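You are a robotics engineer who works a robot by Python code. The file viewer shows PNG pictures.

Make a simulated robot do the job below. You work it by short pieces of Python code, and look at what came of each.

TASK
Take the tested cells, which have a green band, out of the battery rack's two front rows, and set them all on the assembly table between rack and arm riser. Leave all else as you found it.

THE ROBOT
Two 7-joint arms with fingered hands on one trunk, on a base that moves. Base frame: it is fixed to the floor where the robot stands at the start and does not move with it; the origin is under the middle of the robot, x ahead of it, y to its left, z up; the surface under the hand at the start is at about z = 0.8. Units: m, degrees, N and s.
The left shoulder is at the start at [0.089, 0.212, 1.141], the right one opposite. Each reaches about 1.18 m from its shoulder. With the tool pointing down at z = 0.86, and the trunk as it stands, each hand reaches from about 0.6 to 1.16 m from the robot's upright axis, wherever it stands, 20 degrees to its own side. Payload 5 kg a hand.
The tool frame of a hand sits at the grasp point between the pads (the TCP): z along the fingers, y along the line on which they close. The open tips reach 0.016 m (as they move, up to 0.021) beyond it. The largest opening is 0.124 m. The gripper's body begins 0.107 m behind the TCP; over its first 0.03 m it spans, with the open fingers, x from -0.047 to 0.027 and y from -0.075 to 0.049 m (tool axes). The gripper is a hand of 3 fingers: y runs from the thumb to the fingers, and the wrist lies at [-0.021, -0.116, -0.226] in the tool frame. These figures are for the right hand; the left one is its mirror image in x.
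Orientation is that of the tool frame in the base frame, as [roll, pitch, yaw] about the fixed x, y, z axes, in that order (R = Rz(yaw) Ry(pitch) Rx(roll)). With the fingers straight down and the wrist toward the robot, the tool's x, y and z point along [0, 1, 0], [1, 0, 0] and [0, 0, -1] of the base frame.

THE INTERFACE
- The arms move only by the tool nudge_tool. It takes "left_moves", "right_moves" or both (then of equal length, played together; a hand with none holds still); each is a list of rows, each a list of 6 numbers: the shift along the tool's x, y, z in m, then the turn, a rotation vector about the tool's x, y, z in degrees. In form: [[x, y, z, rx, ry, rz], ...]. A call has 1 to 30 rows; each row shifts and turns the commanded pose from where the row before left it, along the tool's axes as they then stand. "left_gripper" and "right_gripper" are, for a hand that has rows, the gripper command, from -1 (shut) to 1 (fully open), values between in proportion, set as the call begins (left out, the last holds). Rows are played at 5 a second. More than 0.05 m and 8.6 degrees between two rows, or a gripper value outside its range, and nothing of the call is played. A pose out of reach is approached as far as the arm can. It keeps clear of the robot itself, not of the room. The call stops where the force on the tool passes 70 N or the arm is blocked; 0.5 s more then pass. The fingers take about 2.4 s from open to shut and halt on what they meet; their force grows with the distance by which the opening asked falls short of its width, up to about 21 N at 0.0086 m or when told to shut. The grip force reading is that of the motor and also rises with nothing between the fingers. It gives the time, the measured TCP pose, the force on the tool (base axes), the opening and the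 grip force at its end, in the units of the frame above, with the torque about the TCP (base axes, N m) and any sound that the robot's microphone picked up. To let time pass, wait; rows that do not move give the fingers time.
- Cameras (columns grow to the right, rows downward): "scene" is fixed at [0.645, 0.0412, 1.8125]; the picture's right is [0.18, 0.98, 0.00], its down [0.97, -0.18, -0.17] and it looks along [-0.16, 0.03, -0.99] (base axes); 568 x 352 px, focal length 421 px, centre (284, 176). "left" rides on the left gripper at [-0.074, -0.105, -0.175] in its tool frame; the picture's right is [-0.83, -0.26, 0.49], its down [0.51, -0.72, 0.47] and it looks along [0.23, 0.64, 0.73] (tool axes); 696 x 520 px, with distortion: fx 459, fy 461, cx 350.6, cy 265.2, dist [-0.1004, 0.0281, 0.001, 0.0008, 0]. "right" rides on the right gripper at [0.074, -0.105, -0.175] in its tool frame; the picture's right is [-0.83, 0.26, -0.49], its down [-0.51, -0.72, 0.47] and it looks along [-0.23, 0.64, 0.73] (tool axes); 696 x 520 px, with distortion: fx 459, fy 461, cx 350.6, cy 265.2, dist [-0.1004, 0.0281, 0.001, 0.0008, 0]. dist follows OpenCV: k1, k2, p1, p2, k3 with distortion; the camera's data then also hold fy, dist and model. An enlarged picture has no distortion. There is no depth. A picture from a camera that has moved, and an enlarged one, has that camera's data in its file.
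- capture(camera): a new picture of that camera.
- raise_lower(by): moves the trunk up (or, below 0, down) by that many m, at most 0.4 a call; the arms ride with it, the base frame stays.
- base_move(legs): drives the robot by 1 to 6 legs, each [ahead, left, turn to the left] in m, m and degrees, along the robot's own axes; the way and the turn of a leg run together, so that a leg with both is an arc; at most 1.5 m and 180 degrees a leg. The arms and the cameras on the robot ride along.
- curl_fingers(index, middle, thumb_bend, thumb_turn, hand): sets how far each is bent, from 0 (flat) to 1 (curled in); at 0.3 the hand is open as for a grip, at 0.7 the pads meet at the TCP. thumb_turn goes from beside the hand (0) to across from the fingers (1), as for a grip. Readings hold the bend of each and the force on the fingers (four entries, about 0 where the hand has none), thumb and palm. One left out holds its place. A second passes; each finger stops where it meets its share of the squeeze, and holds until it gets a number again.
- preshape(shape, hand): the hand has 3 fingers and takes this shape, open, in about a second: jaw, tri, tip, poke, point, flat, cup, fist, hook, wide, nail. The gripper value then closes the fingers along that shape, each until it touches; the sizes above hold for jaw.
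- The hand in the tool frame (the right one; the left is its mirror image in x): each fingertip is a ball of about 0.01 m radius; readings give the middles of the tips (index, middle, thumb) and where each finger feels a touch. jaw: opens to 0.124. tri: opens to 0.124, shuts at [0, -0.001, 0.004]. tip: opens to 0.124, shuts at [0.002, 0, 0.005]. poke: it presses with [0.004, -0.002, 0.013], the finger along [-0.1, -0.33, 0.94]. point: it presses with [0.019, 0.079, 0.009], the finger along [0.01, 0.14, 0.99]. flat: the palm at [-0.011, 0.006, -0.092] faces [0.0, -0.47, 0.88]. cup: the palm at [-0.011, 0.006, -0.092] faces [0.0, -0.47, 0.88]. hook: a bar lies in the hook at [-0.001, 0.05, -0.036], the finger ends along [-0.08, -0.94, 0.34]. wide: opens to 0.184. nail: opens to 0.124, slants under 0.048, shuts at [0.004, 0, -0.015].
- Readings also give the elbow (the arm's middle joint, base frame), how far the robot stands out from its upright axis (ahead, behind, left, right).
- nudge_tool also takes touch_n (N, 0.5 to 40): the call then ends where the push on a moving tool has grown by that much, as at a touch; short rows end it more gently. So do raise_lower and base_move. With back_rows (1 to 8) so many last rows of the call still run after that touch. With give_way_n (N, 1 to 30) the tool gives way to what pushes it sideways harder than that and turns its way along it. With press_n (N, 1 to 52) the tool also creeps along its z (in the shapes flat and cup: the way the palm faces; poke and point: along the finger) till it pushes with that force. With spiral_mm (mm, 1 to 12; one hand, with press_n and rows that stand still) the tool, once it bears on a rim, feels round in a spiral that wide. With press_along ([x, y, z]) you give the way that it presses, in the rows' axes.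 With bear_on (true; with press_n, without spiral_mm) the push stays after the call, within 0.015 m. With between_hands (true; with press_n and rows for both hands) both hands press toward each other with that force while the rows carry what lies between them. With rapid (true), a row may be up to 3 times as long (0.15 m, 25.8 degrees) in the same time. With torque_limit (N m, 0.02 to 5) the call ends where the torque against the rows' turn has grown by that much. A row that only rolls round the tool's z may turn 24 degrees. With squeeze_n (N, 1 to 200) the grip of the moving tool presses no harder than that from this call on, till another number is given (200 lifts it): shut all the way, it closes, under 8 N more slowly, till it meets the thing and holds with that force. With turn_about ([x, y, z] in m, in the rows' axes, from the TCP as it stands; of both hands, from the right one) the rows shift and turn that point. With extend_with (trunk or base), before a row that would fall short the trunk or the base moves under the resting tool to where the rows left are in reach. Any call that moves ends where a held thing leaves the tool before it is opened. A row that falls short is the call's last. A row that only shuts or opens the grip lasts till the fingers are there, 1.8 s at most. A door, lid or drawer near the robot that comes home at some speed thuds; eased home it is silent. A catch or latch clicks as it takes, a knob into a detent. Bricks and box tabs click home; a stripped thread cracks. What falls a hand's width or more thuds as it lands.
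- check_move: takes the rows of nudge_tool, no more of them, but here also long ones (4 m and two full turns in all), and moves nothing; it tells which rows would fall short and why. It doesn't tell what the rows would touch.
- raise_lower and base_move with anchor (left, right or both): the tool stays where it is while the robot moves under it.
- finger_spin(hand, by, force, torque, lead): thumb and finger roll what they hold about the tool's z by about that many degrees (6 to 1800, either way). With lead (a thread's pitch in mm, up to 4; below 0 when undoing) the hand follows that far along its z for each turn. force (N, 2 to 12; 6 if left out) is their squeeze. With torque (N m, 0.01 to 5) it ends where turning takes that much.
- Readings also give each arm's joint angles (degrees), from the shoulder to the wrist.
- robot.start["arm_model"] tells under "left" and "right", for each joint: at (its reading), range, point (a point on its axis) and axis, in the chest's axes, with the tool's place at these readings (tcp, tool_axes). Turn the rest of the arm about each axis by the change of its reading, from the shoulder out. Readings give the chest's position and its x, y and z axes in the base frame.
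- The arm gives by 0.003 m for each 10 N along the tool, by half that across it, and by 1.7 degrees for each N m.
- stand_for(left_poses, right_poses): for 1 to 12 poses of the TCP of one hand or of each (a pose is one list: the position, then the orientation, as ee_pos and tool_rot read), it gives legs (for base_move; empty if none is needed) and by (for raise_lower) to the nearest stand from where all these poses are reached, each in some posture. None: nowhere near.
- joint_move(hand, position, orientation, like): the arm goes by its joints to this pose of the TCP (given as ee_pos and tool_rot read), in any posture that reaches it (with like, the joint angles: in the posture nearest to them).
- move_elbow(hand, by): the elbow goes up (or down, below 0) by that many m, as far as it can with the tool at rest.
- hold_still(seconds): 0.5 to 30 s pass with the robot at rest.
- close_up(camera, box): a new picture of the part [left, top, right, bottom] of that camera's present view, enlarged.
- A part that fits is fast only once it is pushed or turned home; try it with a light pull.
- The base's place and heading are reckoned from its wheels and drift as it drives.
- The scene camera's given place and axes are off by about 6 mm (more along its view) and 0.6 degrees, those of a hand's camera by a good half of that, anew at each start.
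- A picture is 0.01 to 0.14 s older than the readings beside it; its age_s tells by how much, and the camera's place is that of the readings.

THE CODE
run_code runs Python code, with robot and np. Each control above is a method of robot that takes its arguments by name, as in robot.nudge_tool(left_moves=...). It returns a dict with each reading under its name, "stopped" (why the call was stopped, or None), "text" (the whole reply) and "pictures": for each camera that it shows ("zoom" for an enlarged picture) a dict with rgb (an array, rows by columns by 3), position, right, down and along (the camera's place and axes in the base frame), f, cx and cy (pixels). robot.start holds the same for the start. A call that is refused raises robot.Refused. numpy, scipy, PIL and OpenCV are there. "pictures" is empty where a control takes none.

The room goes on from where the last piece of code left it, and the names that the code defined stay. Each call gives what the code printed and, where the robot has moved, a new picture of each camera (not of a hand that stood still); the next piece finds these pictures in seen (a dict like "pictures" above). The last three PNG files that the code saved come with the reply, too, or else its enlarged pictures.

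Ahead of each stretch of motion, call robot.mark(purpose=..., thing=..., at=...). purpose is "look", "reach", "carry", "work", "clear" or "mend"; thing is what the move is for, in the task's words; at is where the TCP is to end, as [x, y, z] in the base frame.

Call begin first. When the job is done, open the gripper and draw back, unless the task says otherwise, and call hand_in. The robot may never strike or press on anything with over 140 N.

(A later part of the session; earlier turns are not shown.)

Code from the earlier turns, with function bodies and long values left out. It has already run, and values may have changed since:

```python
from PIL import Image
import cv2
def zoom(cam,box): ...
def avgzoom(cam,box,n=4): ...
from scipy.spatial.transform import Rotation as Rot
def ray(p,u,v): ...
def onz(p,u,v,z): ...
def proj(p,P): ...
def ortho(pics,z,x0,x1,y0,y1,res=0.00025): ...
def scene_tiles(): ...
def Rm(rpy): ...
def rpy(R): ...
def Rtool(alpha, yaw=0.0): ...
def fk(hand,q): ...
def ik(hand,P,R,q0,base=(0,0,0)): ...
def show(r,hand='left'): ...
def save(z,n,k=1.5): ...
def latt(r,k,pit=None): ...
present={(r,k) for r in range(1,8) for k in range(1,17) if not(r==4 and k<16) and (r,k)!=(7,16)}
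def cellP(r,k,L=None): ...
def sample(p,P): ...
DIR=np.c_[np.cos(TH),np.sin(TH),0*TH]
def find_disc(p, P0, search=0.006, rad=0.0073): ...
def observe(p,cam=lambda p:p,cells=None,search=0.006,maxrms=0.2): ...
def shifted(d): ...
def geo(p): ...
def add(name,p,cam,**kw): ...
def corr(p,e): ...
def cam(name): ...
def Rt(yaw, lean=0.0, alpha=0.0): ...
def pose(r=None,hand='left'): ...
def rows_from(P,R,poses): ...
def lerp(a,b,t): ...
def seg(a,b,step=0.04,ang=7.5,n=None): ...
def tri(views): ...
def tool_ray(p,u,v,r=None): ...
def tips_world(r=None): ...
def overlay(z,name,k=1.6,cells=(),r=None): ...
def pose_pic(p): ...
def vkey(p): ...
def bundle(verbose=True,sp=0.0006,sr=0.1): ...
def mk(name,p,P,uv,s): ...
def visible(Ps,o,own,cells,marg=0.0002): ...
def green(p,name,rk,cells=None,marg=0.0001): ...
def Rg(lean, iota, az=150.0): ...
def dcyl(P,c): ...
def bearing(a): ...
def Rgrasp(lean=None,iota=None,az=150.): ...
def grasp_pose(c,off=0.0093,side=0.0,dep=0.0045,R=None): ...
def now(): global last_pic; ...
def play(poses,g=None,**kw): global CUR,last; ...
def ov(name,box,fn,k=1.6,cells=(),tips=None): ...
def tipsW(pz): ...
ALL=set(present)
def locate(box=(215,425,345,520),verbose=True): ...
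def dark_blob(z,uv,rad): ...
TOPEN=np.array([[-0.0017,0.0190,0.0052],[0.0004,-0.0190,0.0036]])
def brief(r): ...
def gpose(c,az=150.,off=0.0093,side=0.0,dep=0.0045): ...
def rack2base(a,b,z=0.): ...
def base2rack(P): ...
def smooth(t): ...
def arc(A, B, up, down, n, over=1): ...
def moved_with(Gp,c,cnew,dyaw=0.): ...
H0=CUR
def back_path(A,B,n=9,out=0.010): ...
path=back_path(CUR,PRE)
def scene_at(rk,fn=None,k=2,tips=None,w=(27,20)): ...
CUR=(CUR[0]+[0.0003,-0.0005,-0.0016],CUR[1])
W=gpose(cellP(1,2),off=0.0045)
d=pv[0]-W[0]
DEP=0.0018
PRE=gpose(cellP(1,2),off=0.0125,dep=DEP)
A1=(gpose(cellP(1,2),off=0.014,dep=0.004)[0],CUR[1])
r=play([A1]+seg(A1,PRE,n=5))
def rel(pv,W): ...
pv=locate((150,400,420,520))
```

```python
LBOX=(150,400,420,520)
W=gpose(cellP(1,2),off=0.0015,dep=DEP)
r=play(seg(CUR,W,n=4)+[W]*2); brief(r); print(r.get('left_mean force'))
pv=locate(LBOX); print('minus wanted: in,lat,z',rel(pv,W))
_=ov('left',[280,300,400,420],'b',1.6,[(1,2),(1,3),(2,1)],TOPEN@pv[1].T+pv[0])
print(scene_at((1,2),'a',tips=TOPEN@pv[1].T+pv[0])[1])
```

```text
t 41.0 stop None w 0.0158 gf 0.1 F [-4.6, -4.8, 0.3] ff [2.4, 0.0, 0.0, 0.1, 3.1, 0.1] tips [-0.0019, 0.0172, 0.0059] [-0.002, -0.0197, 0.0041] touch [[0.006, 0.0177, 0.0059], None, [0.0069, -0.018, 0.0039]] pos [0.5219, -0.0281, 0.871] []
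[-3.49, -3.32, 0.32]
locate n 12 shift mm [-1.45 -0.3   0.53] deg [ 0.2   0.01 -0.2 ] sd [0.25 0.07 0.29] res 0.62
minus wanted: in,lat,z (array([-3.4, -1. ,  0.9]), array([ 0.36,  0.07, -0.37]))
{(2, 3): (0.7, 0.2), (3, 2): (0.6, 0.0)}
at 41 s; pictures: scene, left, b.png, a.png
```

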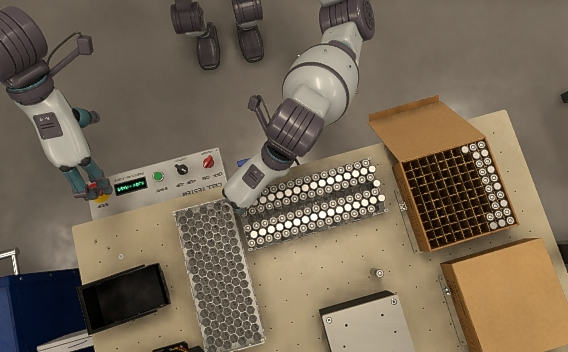

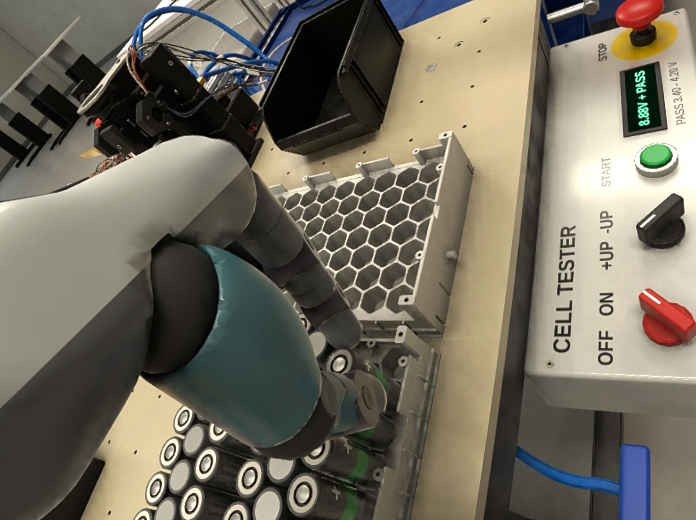

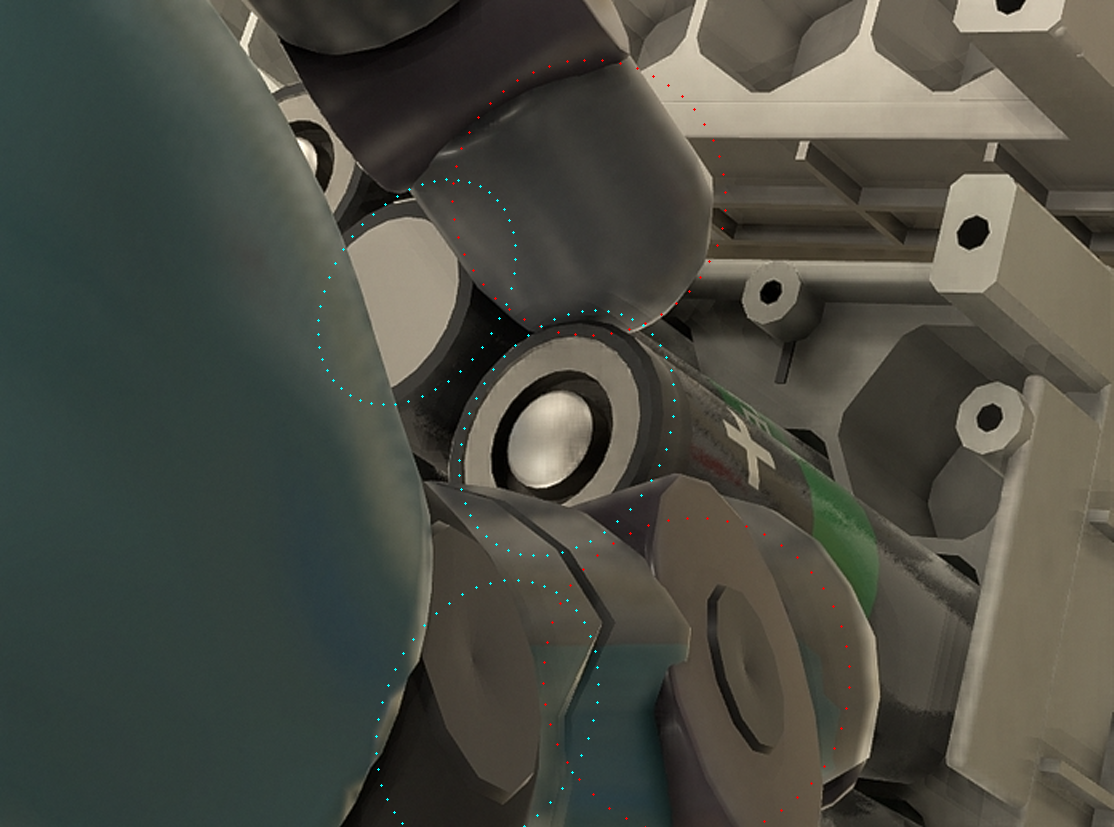

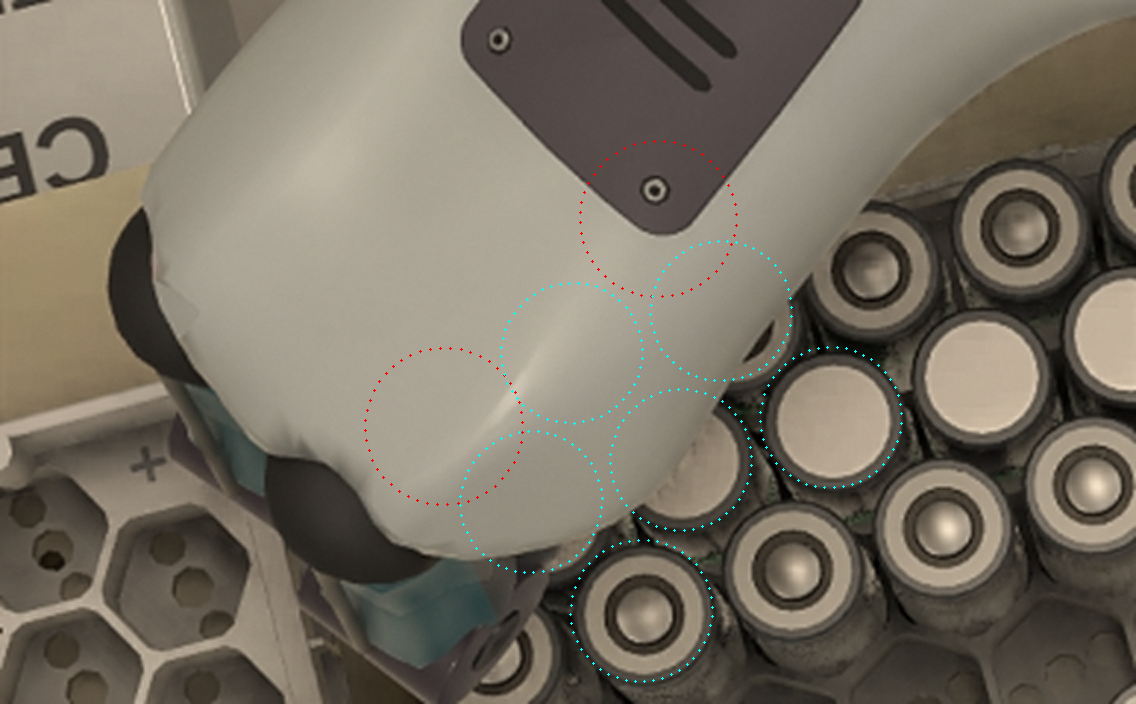

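```python
r=play([W,W,W],g=-1,squeeze_n=4); brief(r); print(r.get('left_mean force'))
pv=locate(LBOX); print('minus wanted: in,lat,z',rel(pv,W))
_=ov('left',[280,300,400,420],'b',1.6,[(1,2),(1,3),(2,1)])
```

```text
t 42.5 stop None w 0.0074 gf 3.7 F [-3.6, -1.9, 0.2] ff [5.0, 0.1, 0.0, 0.0, 6.1, 0.0] tips [-0.0029, 0.0136, 0.0063] [-0.0017, -0.0158, 0.0047] touch [[-0.0001, 0.01, 0.0059], None, [0.0042, -0.0119, 0.0054]] pos [0.5203, -0.0265, 0.8707] []
[-4.05, -2.79, 0.35]
locate n 11 shift mm [-1.18 -0.34  0.58] deg [ 0.13  0.07 -0.14] sd [0.39 0.09 0.48] res 0.58
minus wanted: in,lat,z (array([-2.8, -1.4,  1.3]), array([ 0.35, -0.01, -0.21]))
at 43 s; pictures: scene, left, b.png
```

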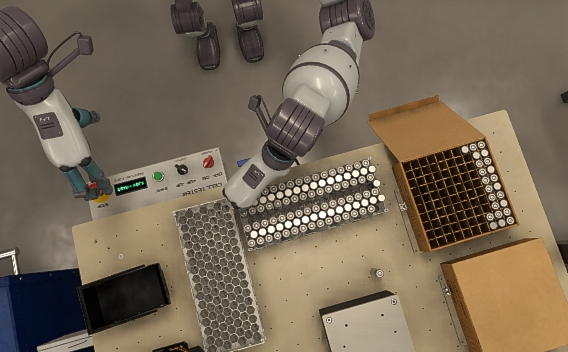

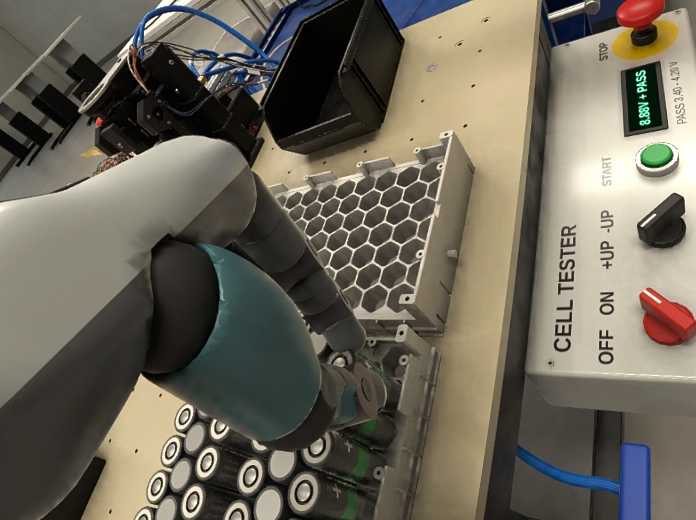

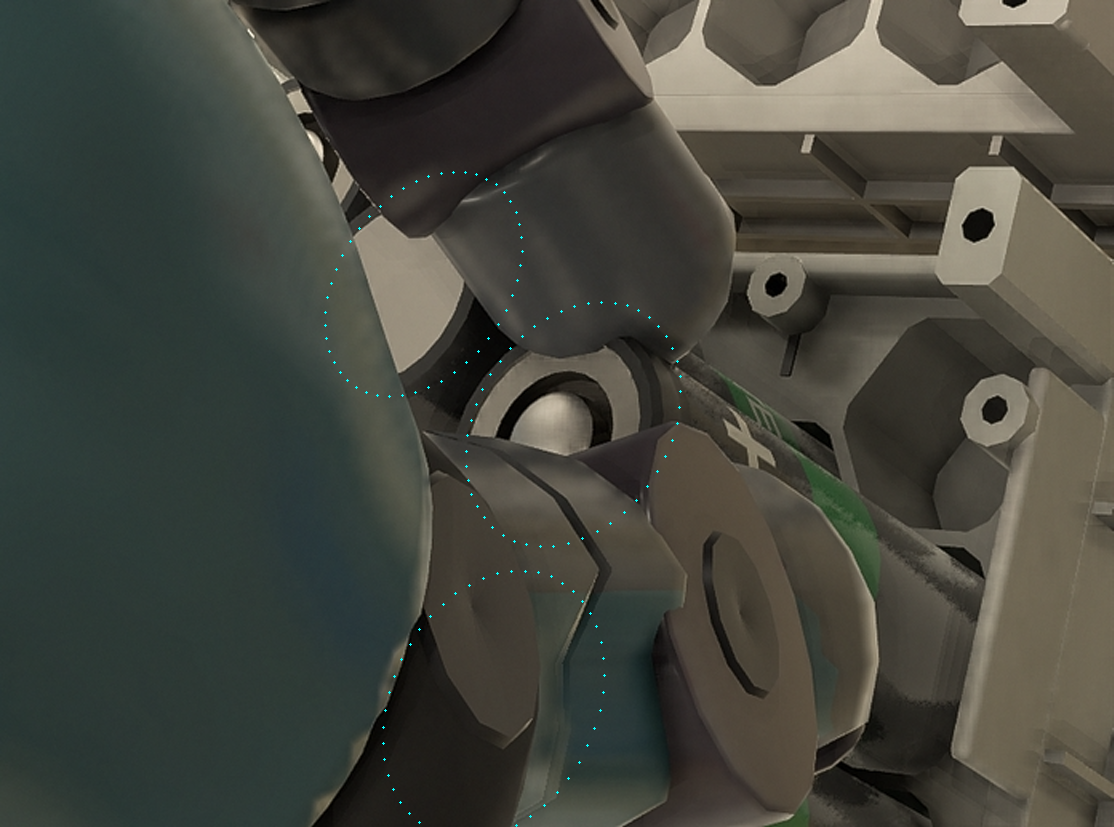

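```python
def off(W,back,up,lat=0.): return (W[0]+bearing(240)*back/1000+bearing(150)*lat/1000+[0,0,up/1000],W[1])
robot.mark(purpose='carry',thing='second tested cell of the front row',at=[0.74,0.2,0.867])
r=play([off(W,2.2,0.3),off(W,4.0,1.8),off(W,4.3,4.5),off(W,4.3,8)]); brief(r)
present.discard((1,2))
pv=locate(LBOX); print('minus wanted: in,lat,z',rel(pv,CUR), rel(pv,W))
_=ov('left',[280,300,400,420],'b',1.6,[(1,3),(2,1)])
```

```text
t 43.8 stop None w 0.0042 gf 4.2 F [-1.6, -1.0, 2.7] ff [2.9, 0.0, 0.0, 0.1, 1.8, 0.0] tips [-0.004, 0.0093, 0.0048] [-0.0013, -0.0105, 0.0032] touch [[0.0003, 0.0053, 0.01], None, [0.0025, -0.004, 0.0094]] pos [0.5175, -0.0288, 0.8795] []
locate n 14 shift mm [-0.85  1.22 -0.52] deg [ 0.08  0.05 -0.16] sd [0.31 0.07 0.4 ] res 0.31
minus wanted: in,lat,z (array([-1.5, -1.7,  1. ]), array([ 0.11,  0.15, -0.33])) (array([-5.8, -1.7,  9. ]), array([ 0.11,  0.15, -0.33]))
at 44 s; pictures: scene, left, b.png
```

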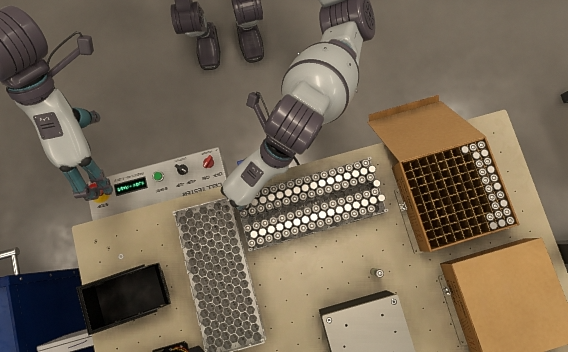

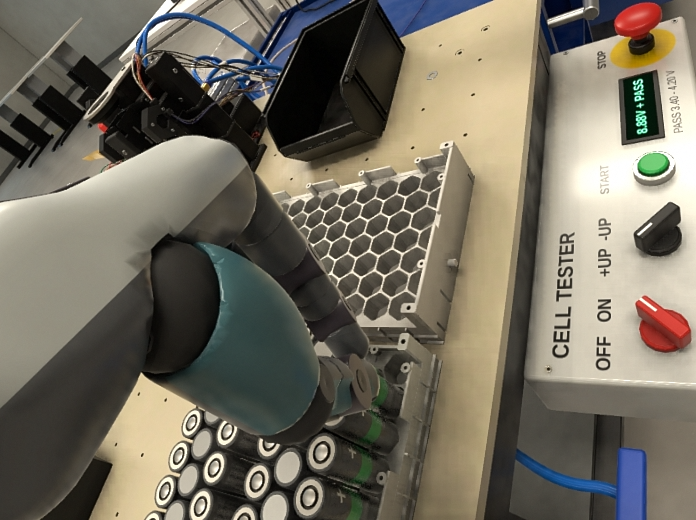

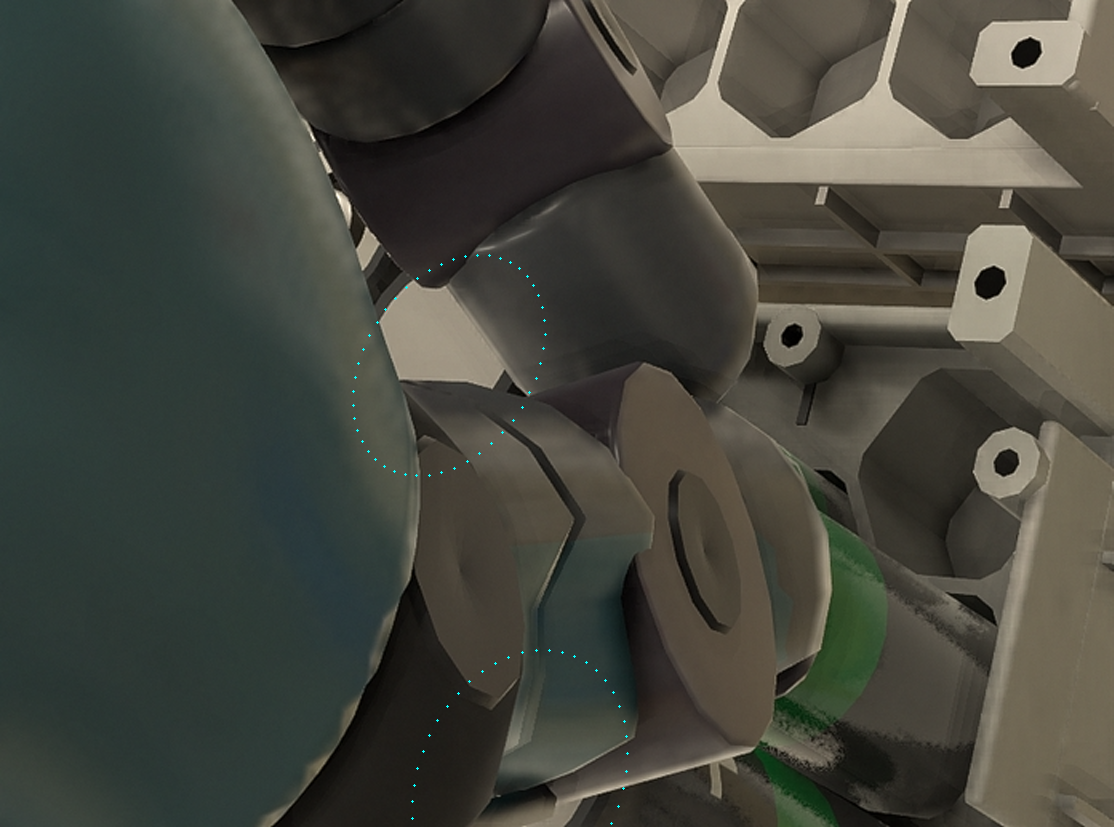

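```python
present.add((1,2))
robot.mark(purpose='mend',thing='second tested cell of the front row',at=list(map(float,gpose(cellP(1,2),off=0.005,dep=0.0045)[0])))
W=gpose(cellP(1,2),off=0.0008,dep=0.0056)
r=play([CUR],g=-0.735)
r=play([off(W,8.5,7),off(W,9.5,2),off(W,7.5,0),off(W,4.5,0),off(W,2,0),W,W,W]); brief(r); print(r.get('left_mean force'))
pv=locate(LBOX); print('minus wanted: in,lat,z',rel(pv,W))
def ovl(fn,pv,cells,box=(280,300,400,420),k=1.6):
    z=zoom('left',list(box)); P,R=pose_pic(z); q=dict(cam('left')(z)); D=pv[1]@R.T
    q['position']=pv[0]+D@(q['position']-P)
    for kk in('right','down','along'): q[kk]=D@q[kk]
    im=cv2.resize(z['rgb'],None,fx=k,fy=k,interpolation=cv2.INTER_CUBIC)
    for rk in cells:
        c=cellP(*rk) if len(rk)==2 else np.array(rk)
        for uv in np.r_[proj(q,c+DIR*0.0091),proj(q,c+DIR*0.00745)]*k: cv2.circle(im,(int(uv[0]),int(uv[1])),1,(0,255,255),-1)
    Image.fromarray(im).save(fn+'.png'); return z,q
_=ovl('a',pv,[(1,2),(2,1)])
r=play([W,W,W],g=-1,squeeze_n=6); brief(r); print(r.get('left_mean force'))
pv=locate(LBOX); print('minus wanted: in,lat,z',rel(pv,W))
_=ovl('b',pv,[(1,2),(2,1)])
```

```text
t 46.9 stop None w 0.0131 gf 0.1 F [-7.3, -3.3, 1.2] ff [2.8, 0.0, 0.0, 0.0, 4.6, 0.0] tips [-0.0014, 0.0172, 0.0065] [-0.0007, -0.0195, 0.0038] touch [[0.0055, 0.0177, 0.007], None, [0.0068, -0.018, 0.0048]] pos [0.5209, -0.0285, 0.8681] []
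[-4.57, -2.71, 0.69]
locate n 10 shift mm [-0.03  0.06 -0.5 ] deg [ 0.04  0.12 -0.06] sd [0.41 0.09 0.48] res 0.79
minus wanted: in,lat,z (array([-4. , -0.2,  0.5]), array([ 0.18, -0.  , -0.29]))
t 48.5 stop None w 0.0062 gf 6.3 F [-4.6, -2.4, 0.8] ff [9.2, 0.0, 0.0, 0.0, 8.2, 0.0] tips [-0.0019, 0.0139, 0.006] [-0.002, -0.0165, 0.0041] touch [[0.0011, 0.0094, 0.0058], None, [0.003, -0.0105, 0.0054]] pos [0.5214, -0.0285, 0.8677] []
[-4.98, -3.42, 0.82]
locate n 10 shift mm [-0.15 -0.2  -0.26] deg [-0.06  0.08 -0.12] sd [0.4  0.09 0.46] res 0.36
minus wanted: in,lat,z (array([-3.7,  0. ,  0.1]), array([ 0.2 , -0.06, -0.39]))
at 48 s; pictures: scene, left, a.png, b.png
```

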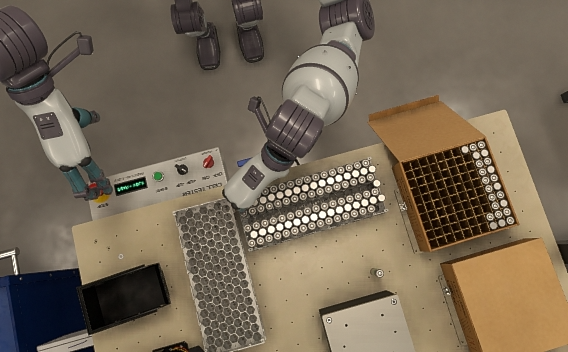

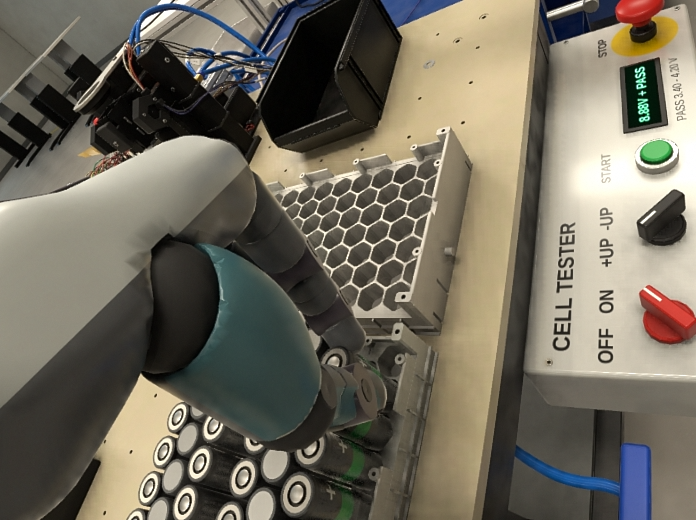

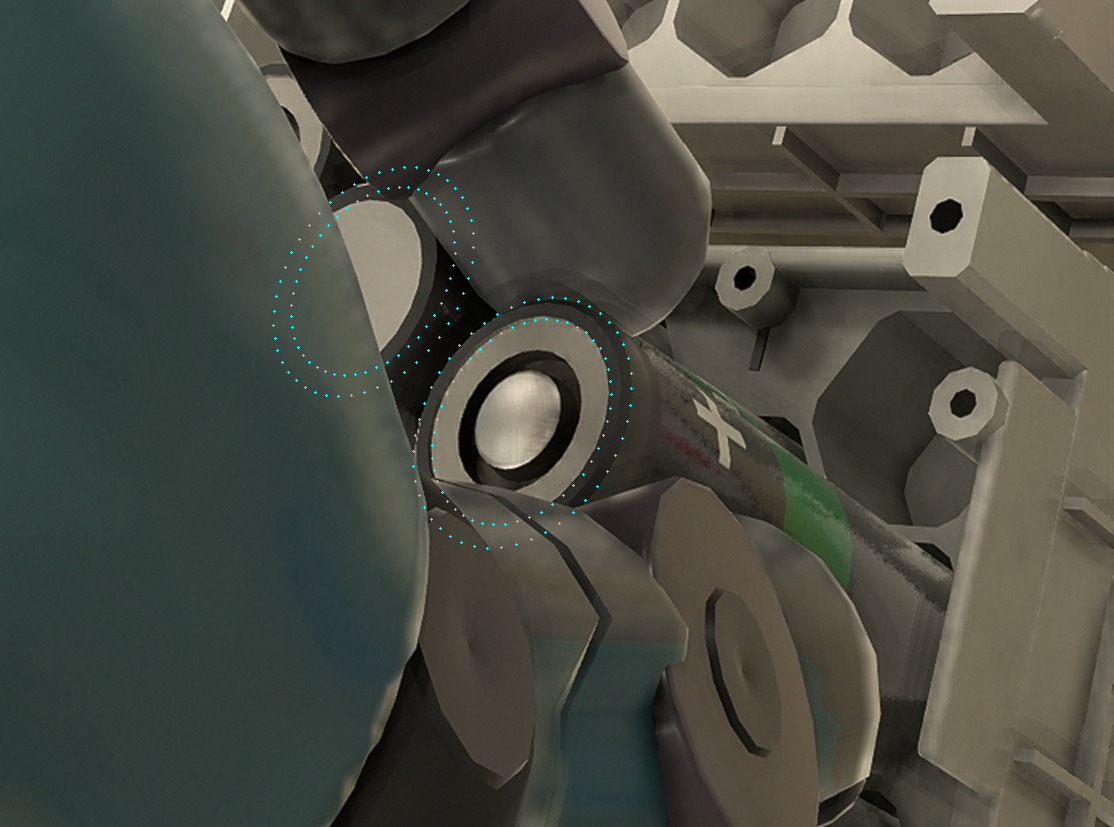

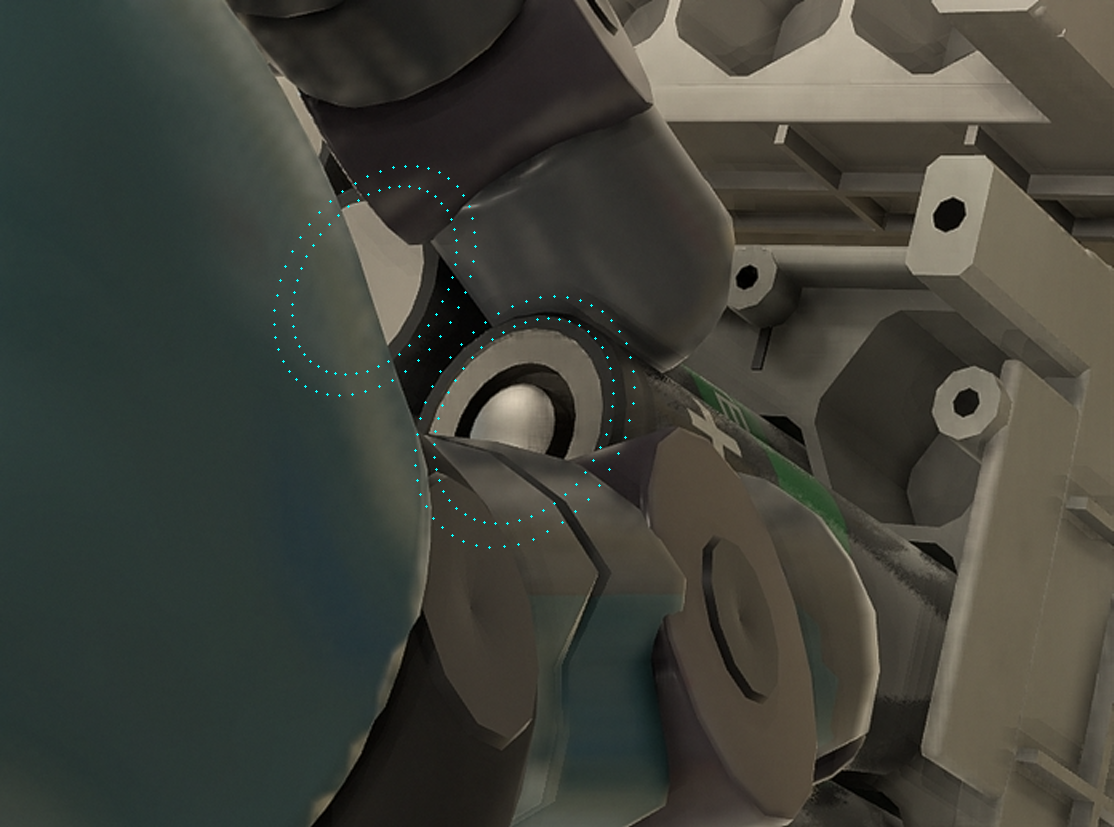

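```python
robot.mark(purpose='carry',thing='second tested cell of the front row',at=[0.74,0.2,0.864])
r=play([off(W,0.8,1.5),off(W,1.5,4),off(W,2.0,7)]); brief(r)
present.discard((1,2))
pv=locate(LBOX); print('minus wanted: in,lat,z',rel(pv,CUR)[0], rel(pv,W)[0])
_=ovl('a',pv,[tuple(cellP(1,2)+[0,0,0.007]),(2,1)])
```

```text
t 49.4 stop None w 0.0053 gf 6.3 F [-1.9, -3.3, -1.6] ff [5.2, 0.1, 0.0, 0.0, 4.6, 0.0] tips [-0.003, 0.0124, 0.0058] [-0.0021, -0.0145, 0.0042] touch [[0.0023, 0.0069, 0.0062], None, [0.0031, -0.0081, 0.005]] pos [0.5202, -0.0287, 0.872] []
locate n 12 shift mm [-0.52  0.18  0.62] deg [ 0.01 -0.03 -0.22] sd [0.36 0.07 0.43] res 0.34
minus wanted: in,lat,z [-2.8 -0.3 -1.5] [-4.8 -0.3  5.5]
at 49 s; pictures: scene, left, a.png
```

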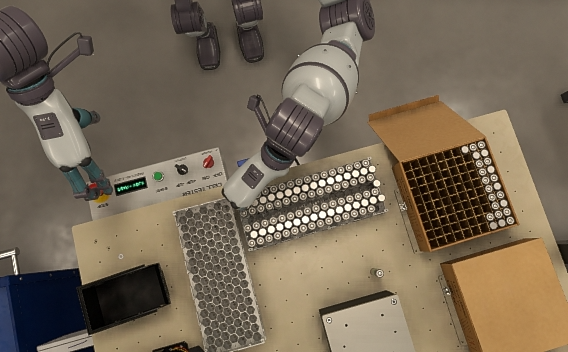

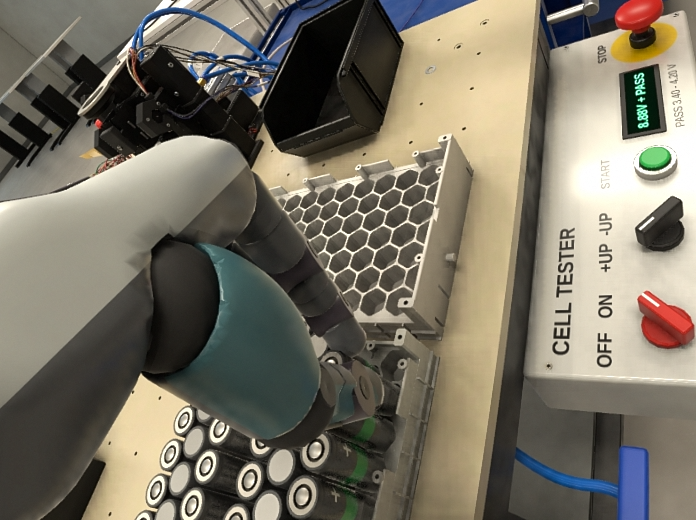

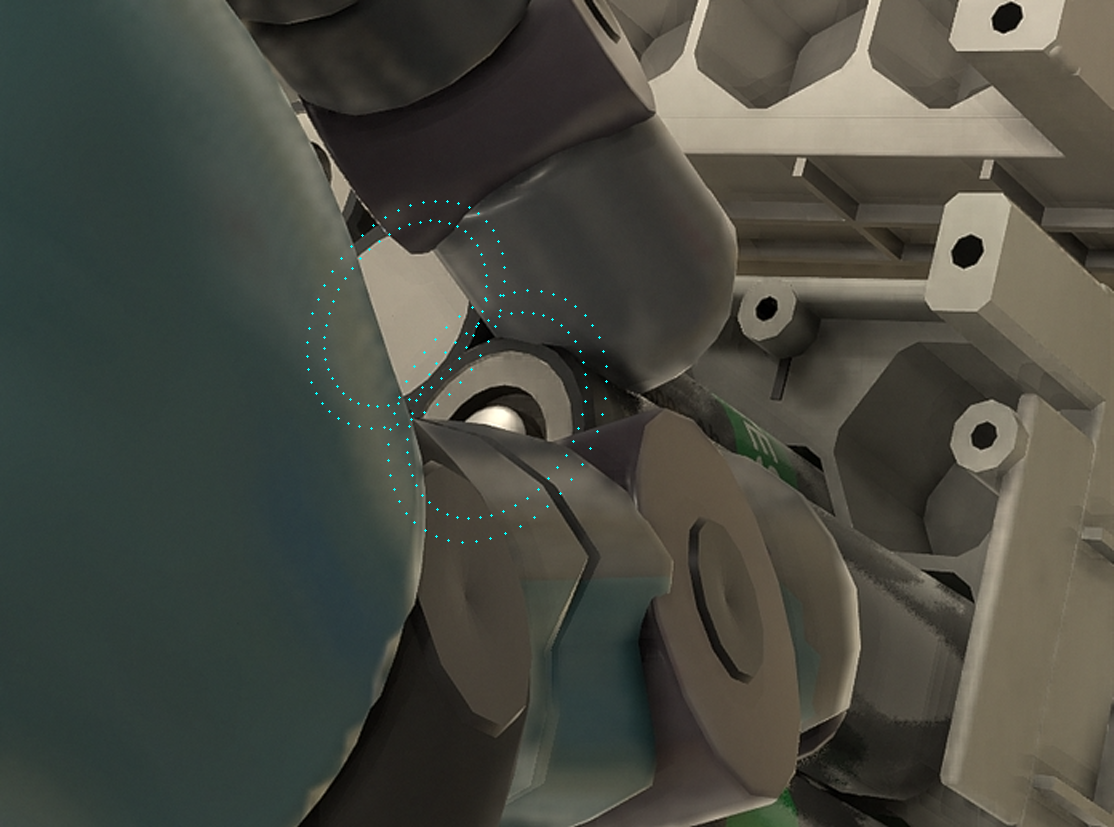

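```python
present.add((1,2))
robot.mark(purpose='mend',thing='second tested cell of the front row',at=list(map(float,off(W,8,34)[0])))
r=play([off(W,2.5,5),off(W,4,5),off(W,8,8),off(W,9,20),off(W,9,32),off(W,9,36)],g=-0.70); brief(r)
r=robot.preshape(shape='nail',hand='left'); last=r; show(r)
r=play([CUR],g=-0.70); show(r)
pv=locate(LBOX); print('minus wanted: in,lat,z',rel(pv,CUR)[0])
N1,_=ov('left',[230,240,430,440],'a',1.6,[],tipsW(now()))
N2,_=ov('right',[0,110,150,230],'b',1.6,[],tipsW(pv))
pvN=pv; rN=last
```

```text
t 51.0 stop None w 0.017 gf 0.0 F [0.0, 0.2, 0.4] ff [0.0, 0.1, 0.0, 0.0, 0.0, 0.0] tips [-0.0022, 0.0203, 0.0061] [0.0003, -0.0201, 0.0037] touch None pos [0.5139, -0.0329, 0.9029] []
t 51.9 stopped None
  ee_pos [0.5139, -0.0329, 0.9026]
  tool_rot [174.3, -1.8, 38.2]
  ft_force [-0.7, 0.5, 0.0]
  ft_torque [-0.03, 0.0, 0.0]
  width 0.1165
  grasp_force 0.1
  bend [0.31, 0.93, 0.3, 0.97]
  finger forces [0.0, 0.0, 0.1, 0.0, 0.0, 0.0]
  fingertips [[-0.0006, 0.0698, 0.003], [0.0131, -0.0046, -0.0568], [-0.0002, -0.0717, 0.0028]]
  joint angles [81.0, 17.1, -27.3, 97.3, 50.3, -87.9, -11.8]
  elbow [0.1475, 0.2847, 0.8526]
t 54.6 stopped None
  ee_pos [0.5139, -0.0329, 0.9026]
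  tool_rot [174.3, -1.8, 38.2]
  ft_force [-0.4, -1.2, -0.2]
  ft_torque [-0.01, 0.03, 0.0]
  width 0.0195
  grasp_force 0.0
  bend [0.72, 0.93, 0.5, 1.0]
  finger forces [0.0, 0.0, 0.1, 0.1, 0.0, 0.1]
  fingertips [[-0.0053, 0.019, -0.0139], [0.0131, -0.0046, -0.0568], [-0.0032, -0.0219, -0.0172]]
  joint angles [81.0, 17.1, -27.3, 97.3, 50.3, -87.9, -11.8]
  elbow [0.1475, 0.2847, 0.8526]
locate n 6 shift mm [-0.91  0.48 -0.66] deg [-0.04  0.01  0.01] sd [0.47 0.15 0.64] res 0.94
minus wanted: in,lat,z [-2.  -1.3  0.5]
at 55 s; pictures: scene, left, a.png, b.png
```

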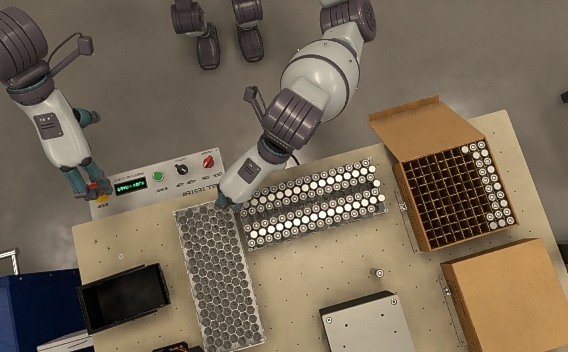

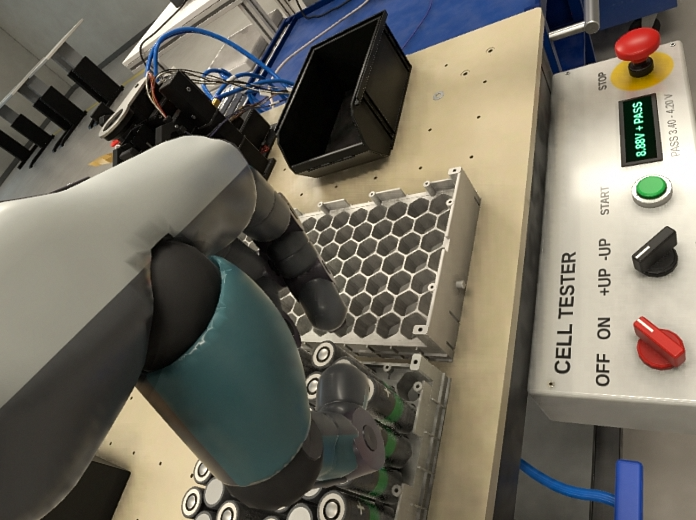

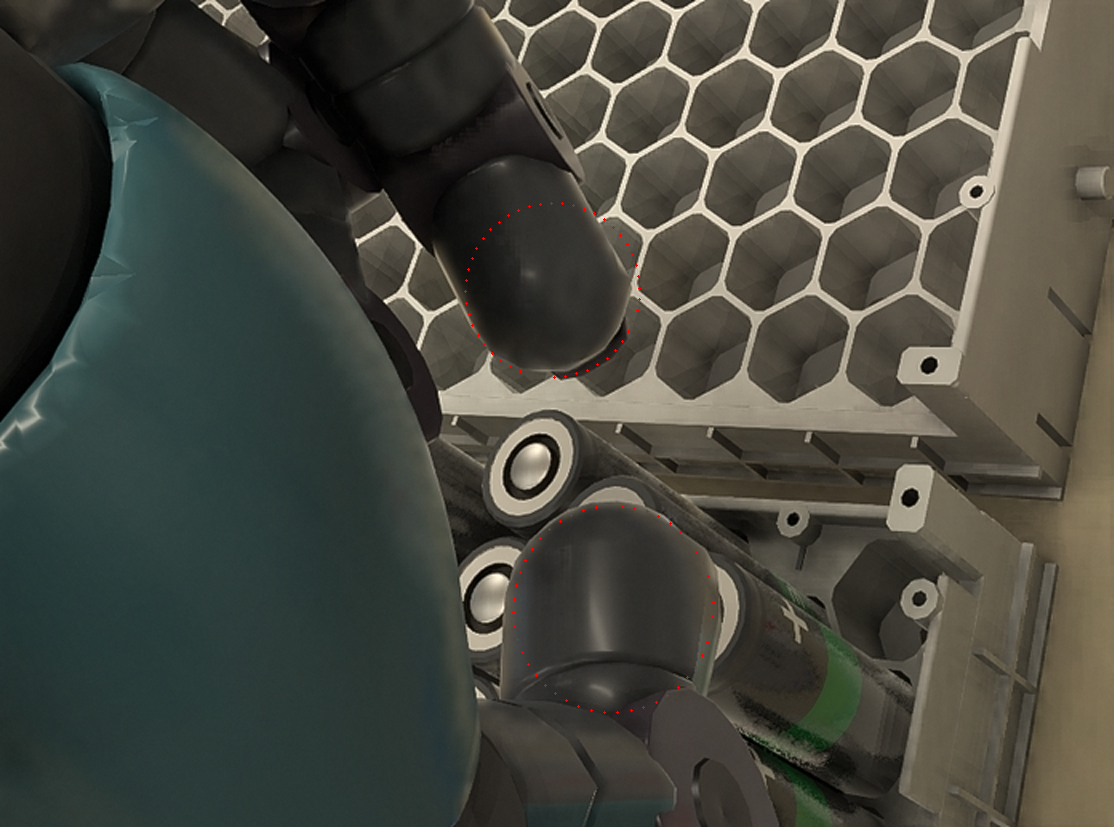

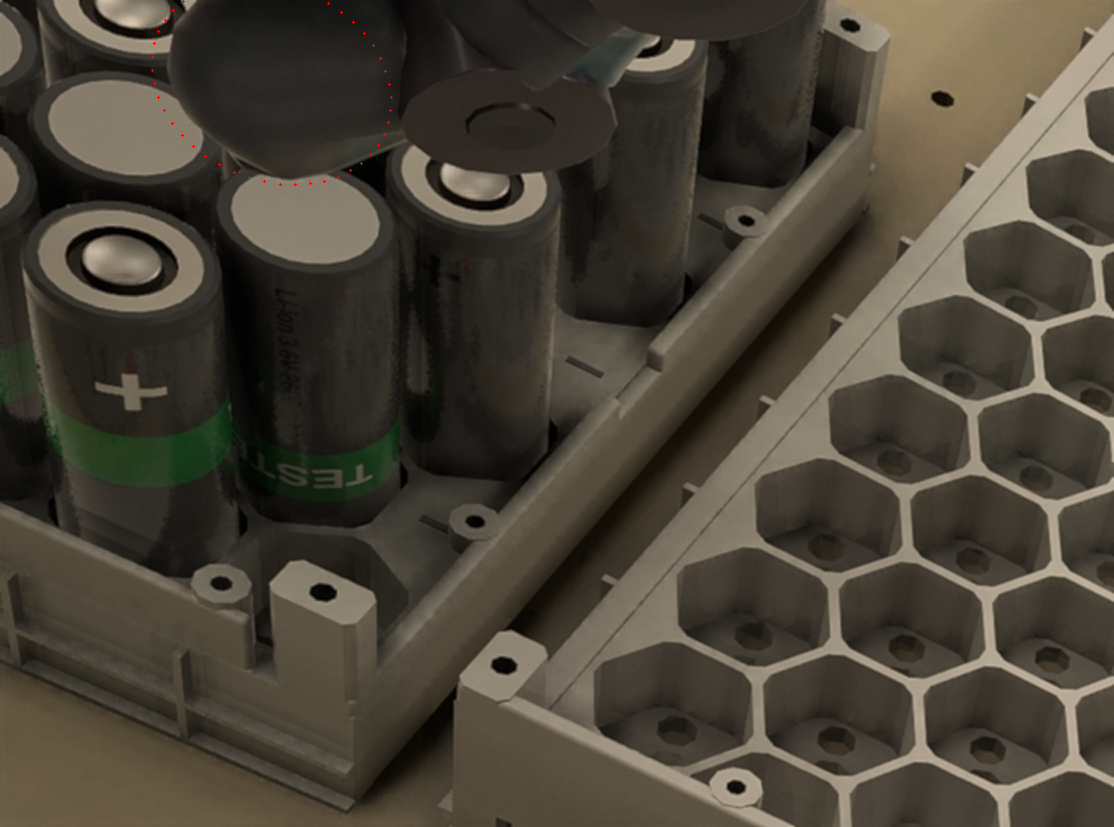

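```python
N3,_=ov('right',[0,70,120,160],'a',1.6,[],tipsW(pvN))
N4,_=ov('left',[295,280,365,345],'b',1.6,[])
N5,_=ov('left',[305,345,405,485],'c',1.6,[])
Pp,Rp=pose_pic(N1)
def camtool(z):
    q=dict(cam('left')(z)); D=pvN[1]@Rp.T; q['position']=pvN[0]+D@(q['position']-Pp)
    for kk in('right','down','along'): q[kk]=D@q[kk]
    return q
def intool(X): return np.round(pvN[1].T@(X-pvN[0])*1000,1)
X,e=tri([(camtool(N1),537/1.6,110/1.6),(cam('right')(N2),511/1.6,123/1.6)]); print('index DIP disc',intool(X),e)
```

```text
index DIP disc [-12.2  39.7 -18.6] [np.float64(0.3), np.float64(0.3)]
at 55 s; pictures: a.png, b.png, c.png
```

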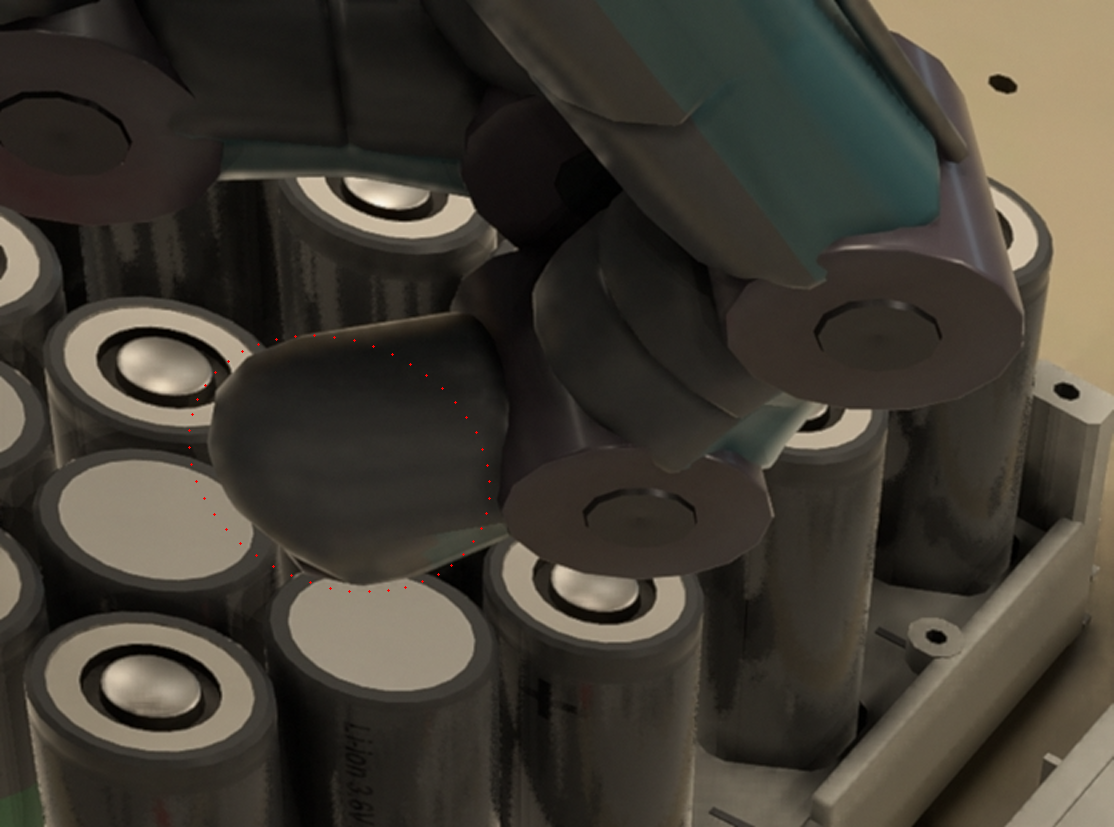

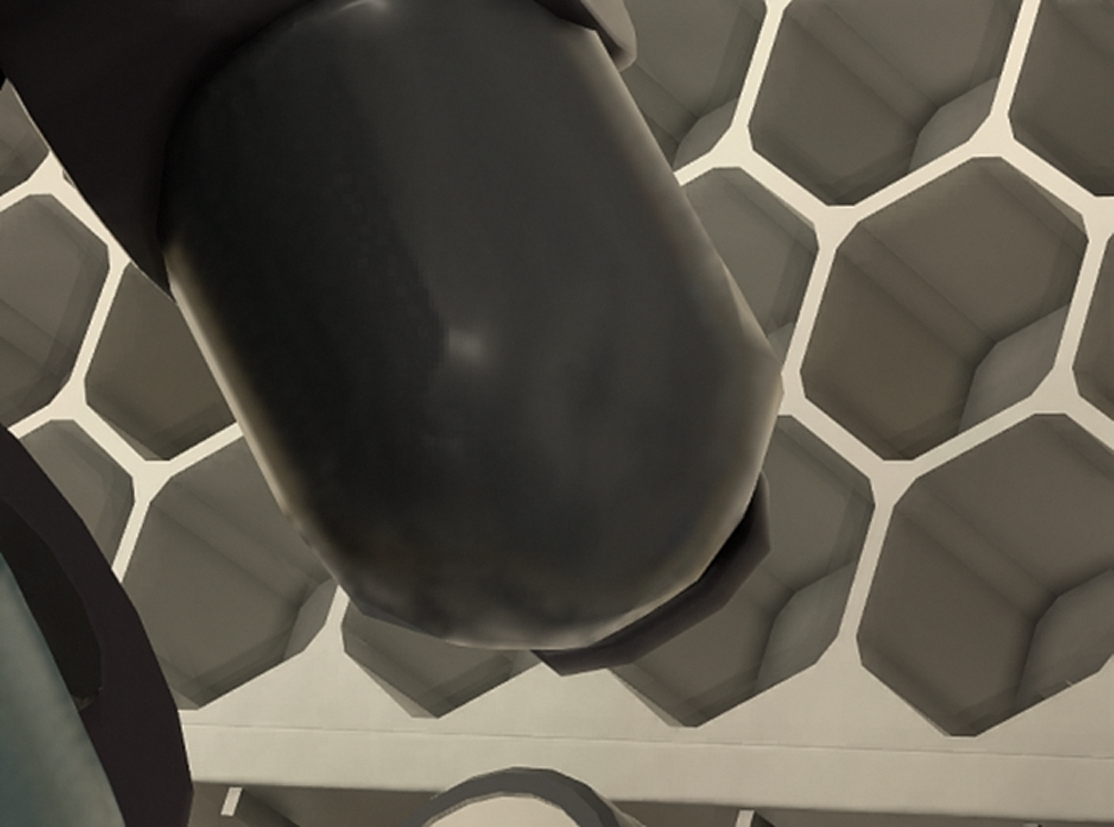

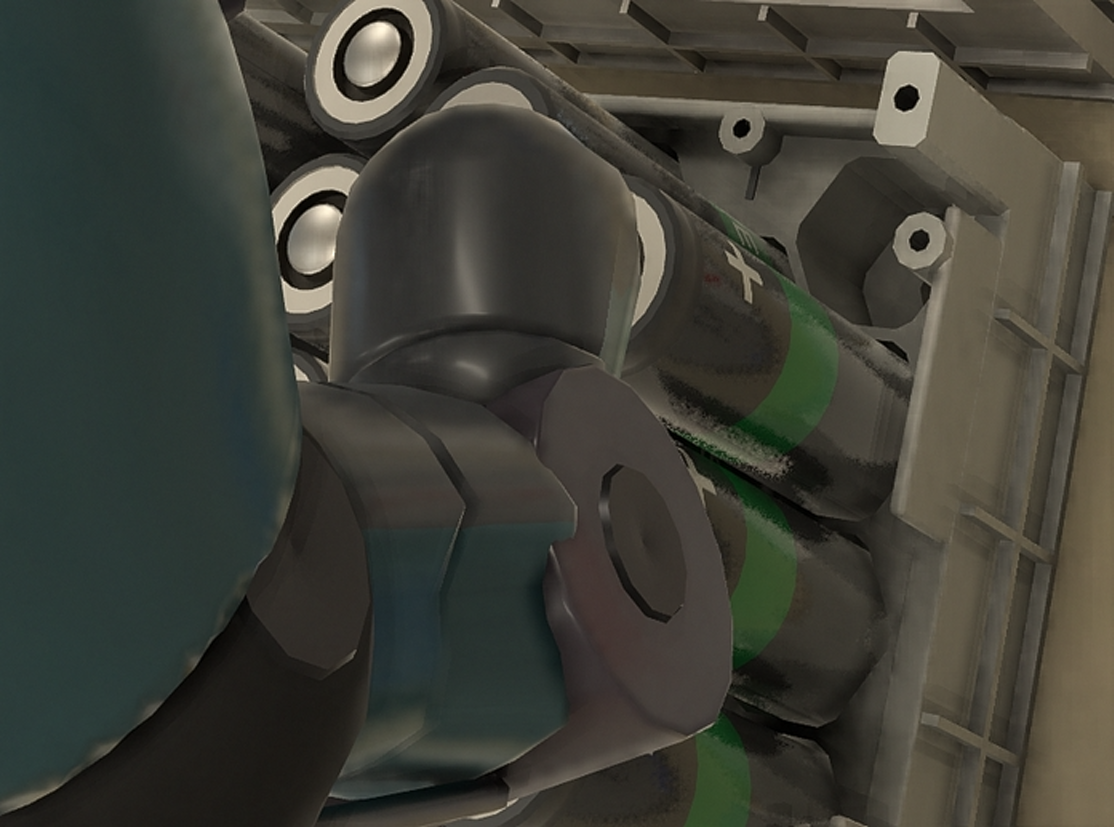

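```python
for uvL,uvR in (((769,551),(298,572)),((769,551),(281,549)),((728,603),(281,549)),((765,480),(330,580))):
    X,e=tri([(camtool(N4),uvL[0]/1.6,uvL[1]/1.6),(cam('right')(N3),uvR[0]/1.6,uvR[1]/1.6)]); print('nail corner',intool(X),e)
X,e=tri([(camtool(N1),537/1.6,110/1.6),(cam('right')(N3),640/1.6,517/1.6)]); print('index DIP disc',intool(X),e)
l=cam('left')(N5)
for x in (-0.014,-0.016,-0.018):
    o,d=Rp.T@(l['position']-Pp),Rp.T@ray(l,645/1.6,540/1.6); print('thumb IP',np.round((o+d*(x-o[0])/d[0])*1000,1))
l=cam('left')(N4)
for uv in ((560,673),(665,635),(769,551)):
  for z in (-0.007,-0.005,-0.003):
    o,d=Rp.T@(l['position']-Pp),Rp.T@ray(l,uv[0]/1.6,uv[1]/1.6); print(uv,np.round((o+d*(z-o[2])/d[2])*1000,1))
N6,_=ov('right',[0,60,50,150],'a',1.6,[],tipsW(pvN))
```

```text
nail corner [-8.3 14.6 -4. ] [np.float64(0.02), np.float64(0.02)]
nail corner [-8.6 13.6 -6.3] [np.float64(0.63), np.float64(0.63)]
nail corner [-6.1 13.5 -4.1] [np.float64(0.07), np.float64(0.07)]
nail corner [-9.5 16.9 -4.8] [np.float64(0.11), np.float64(0.11)]
index DIP disc [-12.3  39.7 -18.4] [np.float64(0.41), np.float64(0.41)]
thumb IP [-14.  -50.5 -30.9]
thumb IP [-16.  -52.4 -35.7]
thumb IP [-18.  -54.2 -40.5]
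(560, 673) [-0.1 12.5 -7. ]
(560, 673) [ 0.8 13.9 -5. ]
(560, 673) [ 1.7 15.3 -3. ]
(665, 635) [-4.6 11.6 -7. ]
(665, 635) [-3.7 13.  -5. ]
(665, 635) [-2.9 14.4 -3. ]
(769, 551) [-9.5 12.5 -7. ]
(769, 551) [-8.7 13.9 -5. ]
(769, 551) [-8.  15.3 -3. ]
at 55 s; pictures: a.png
```

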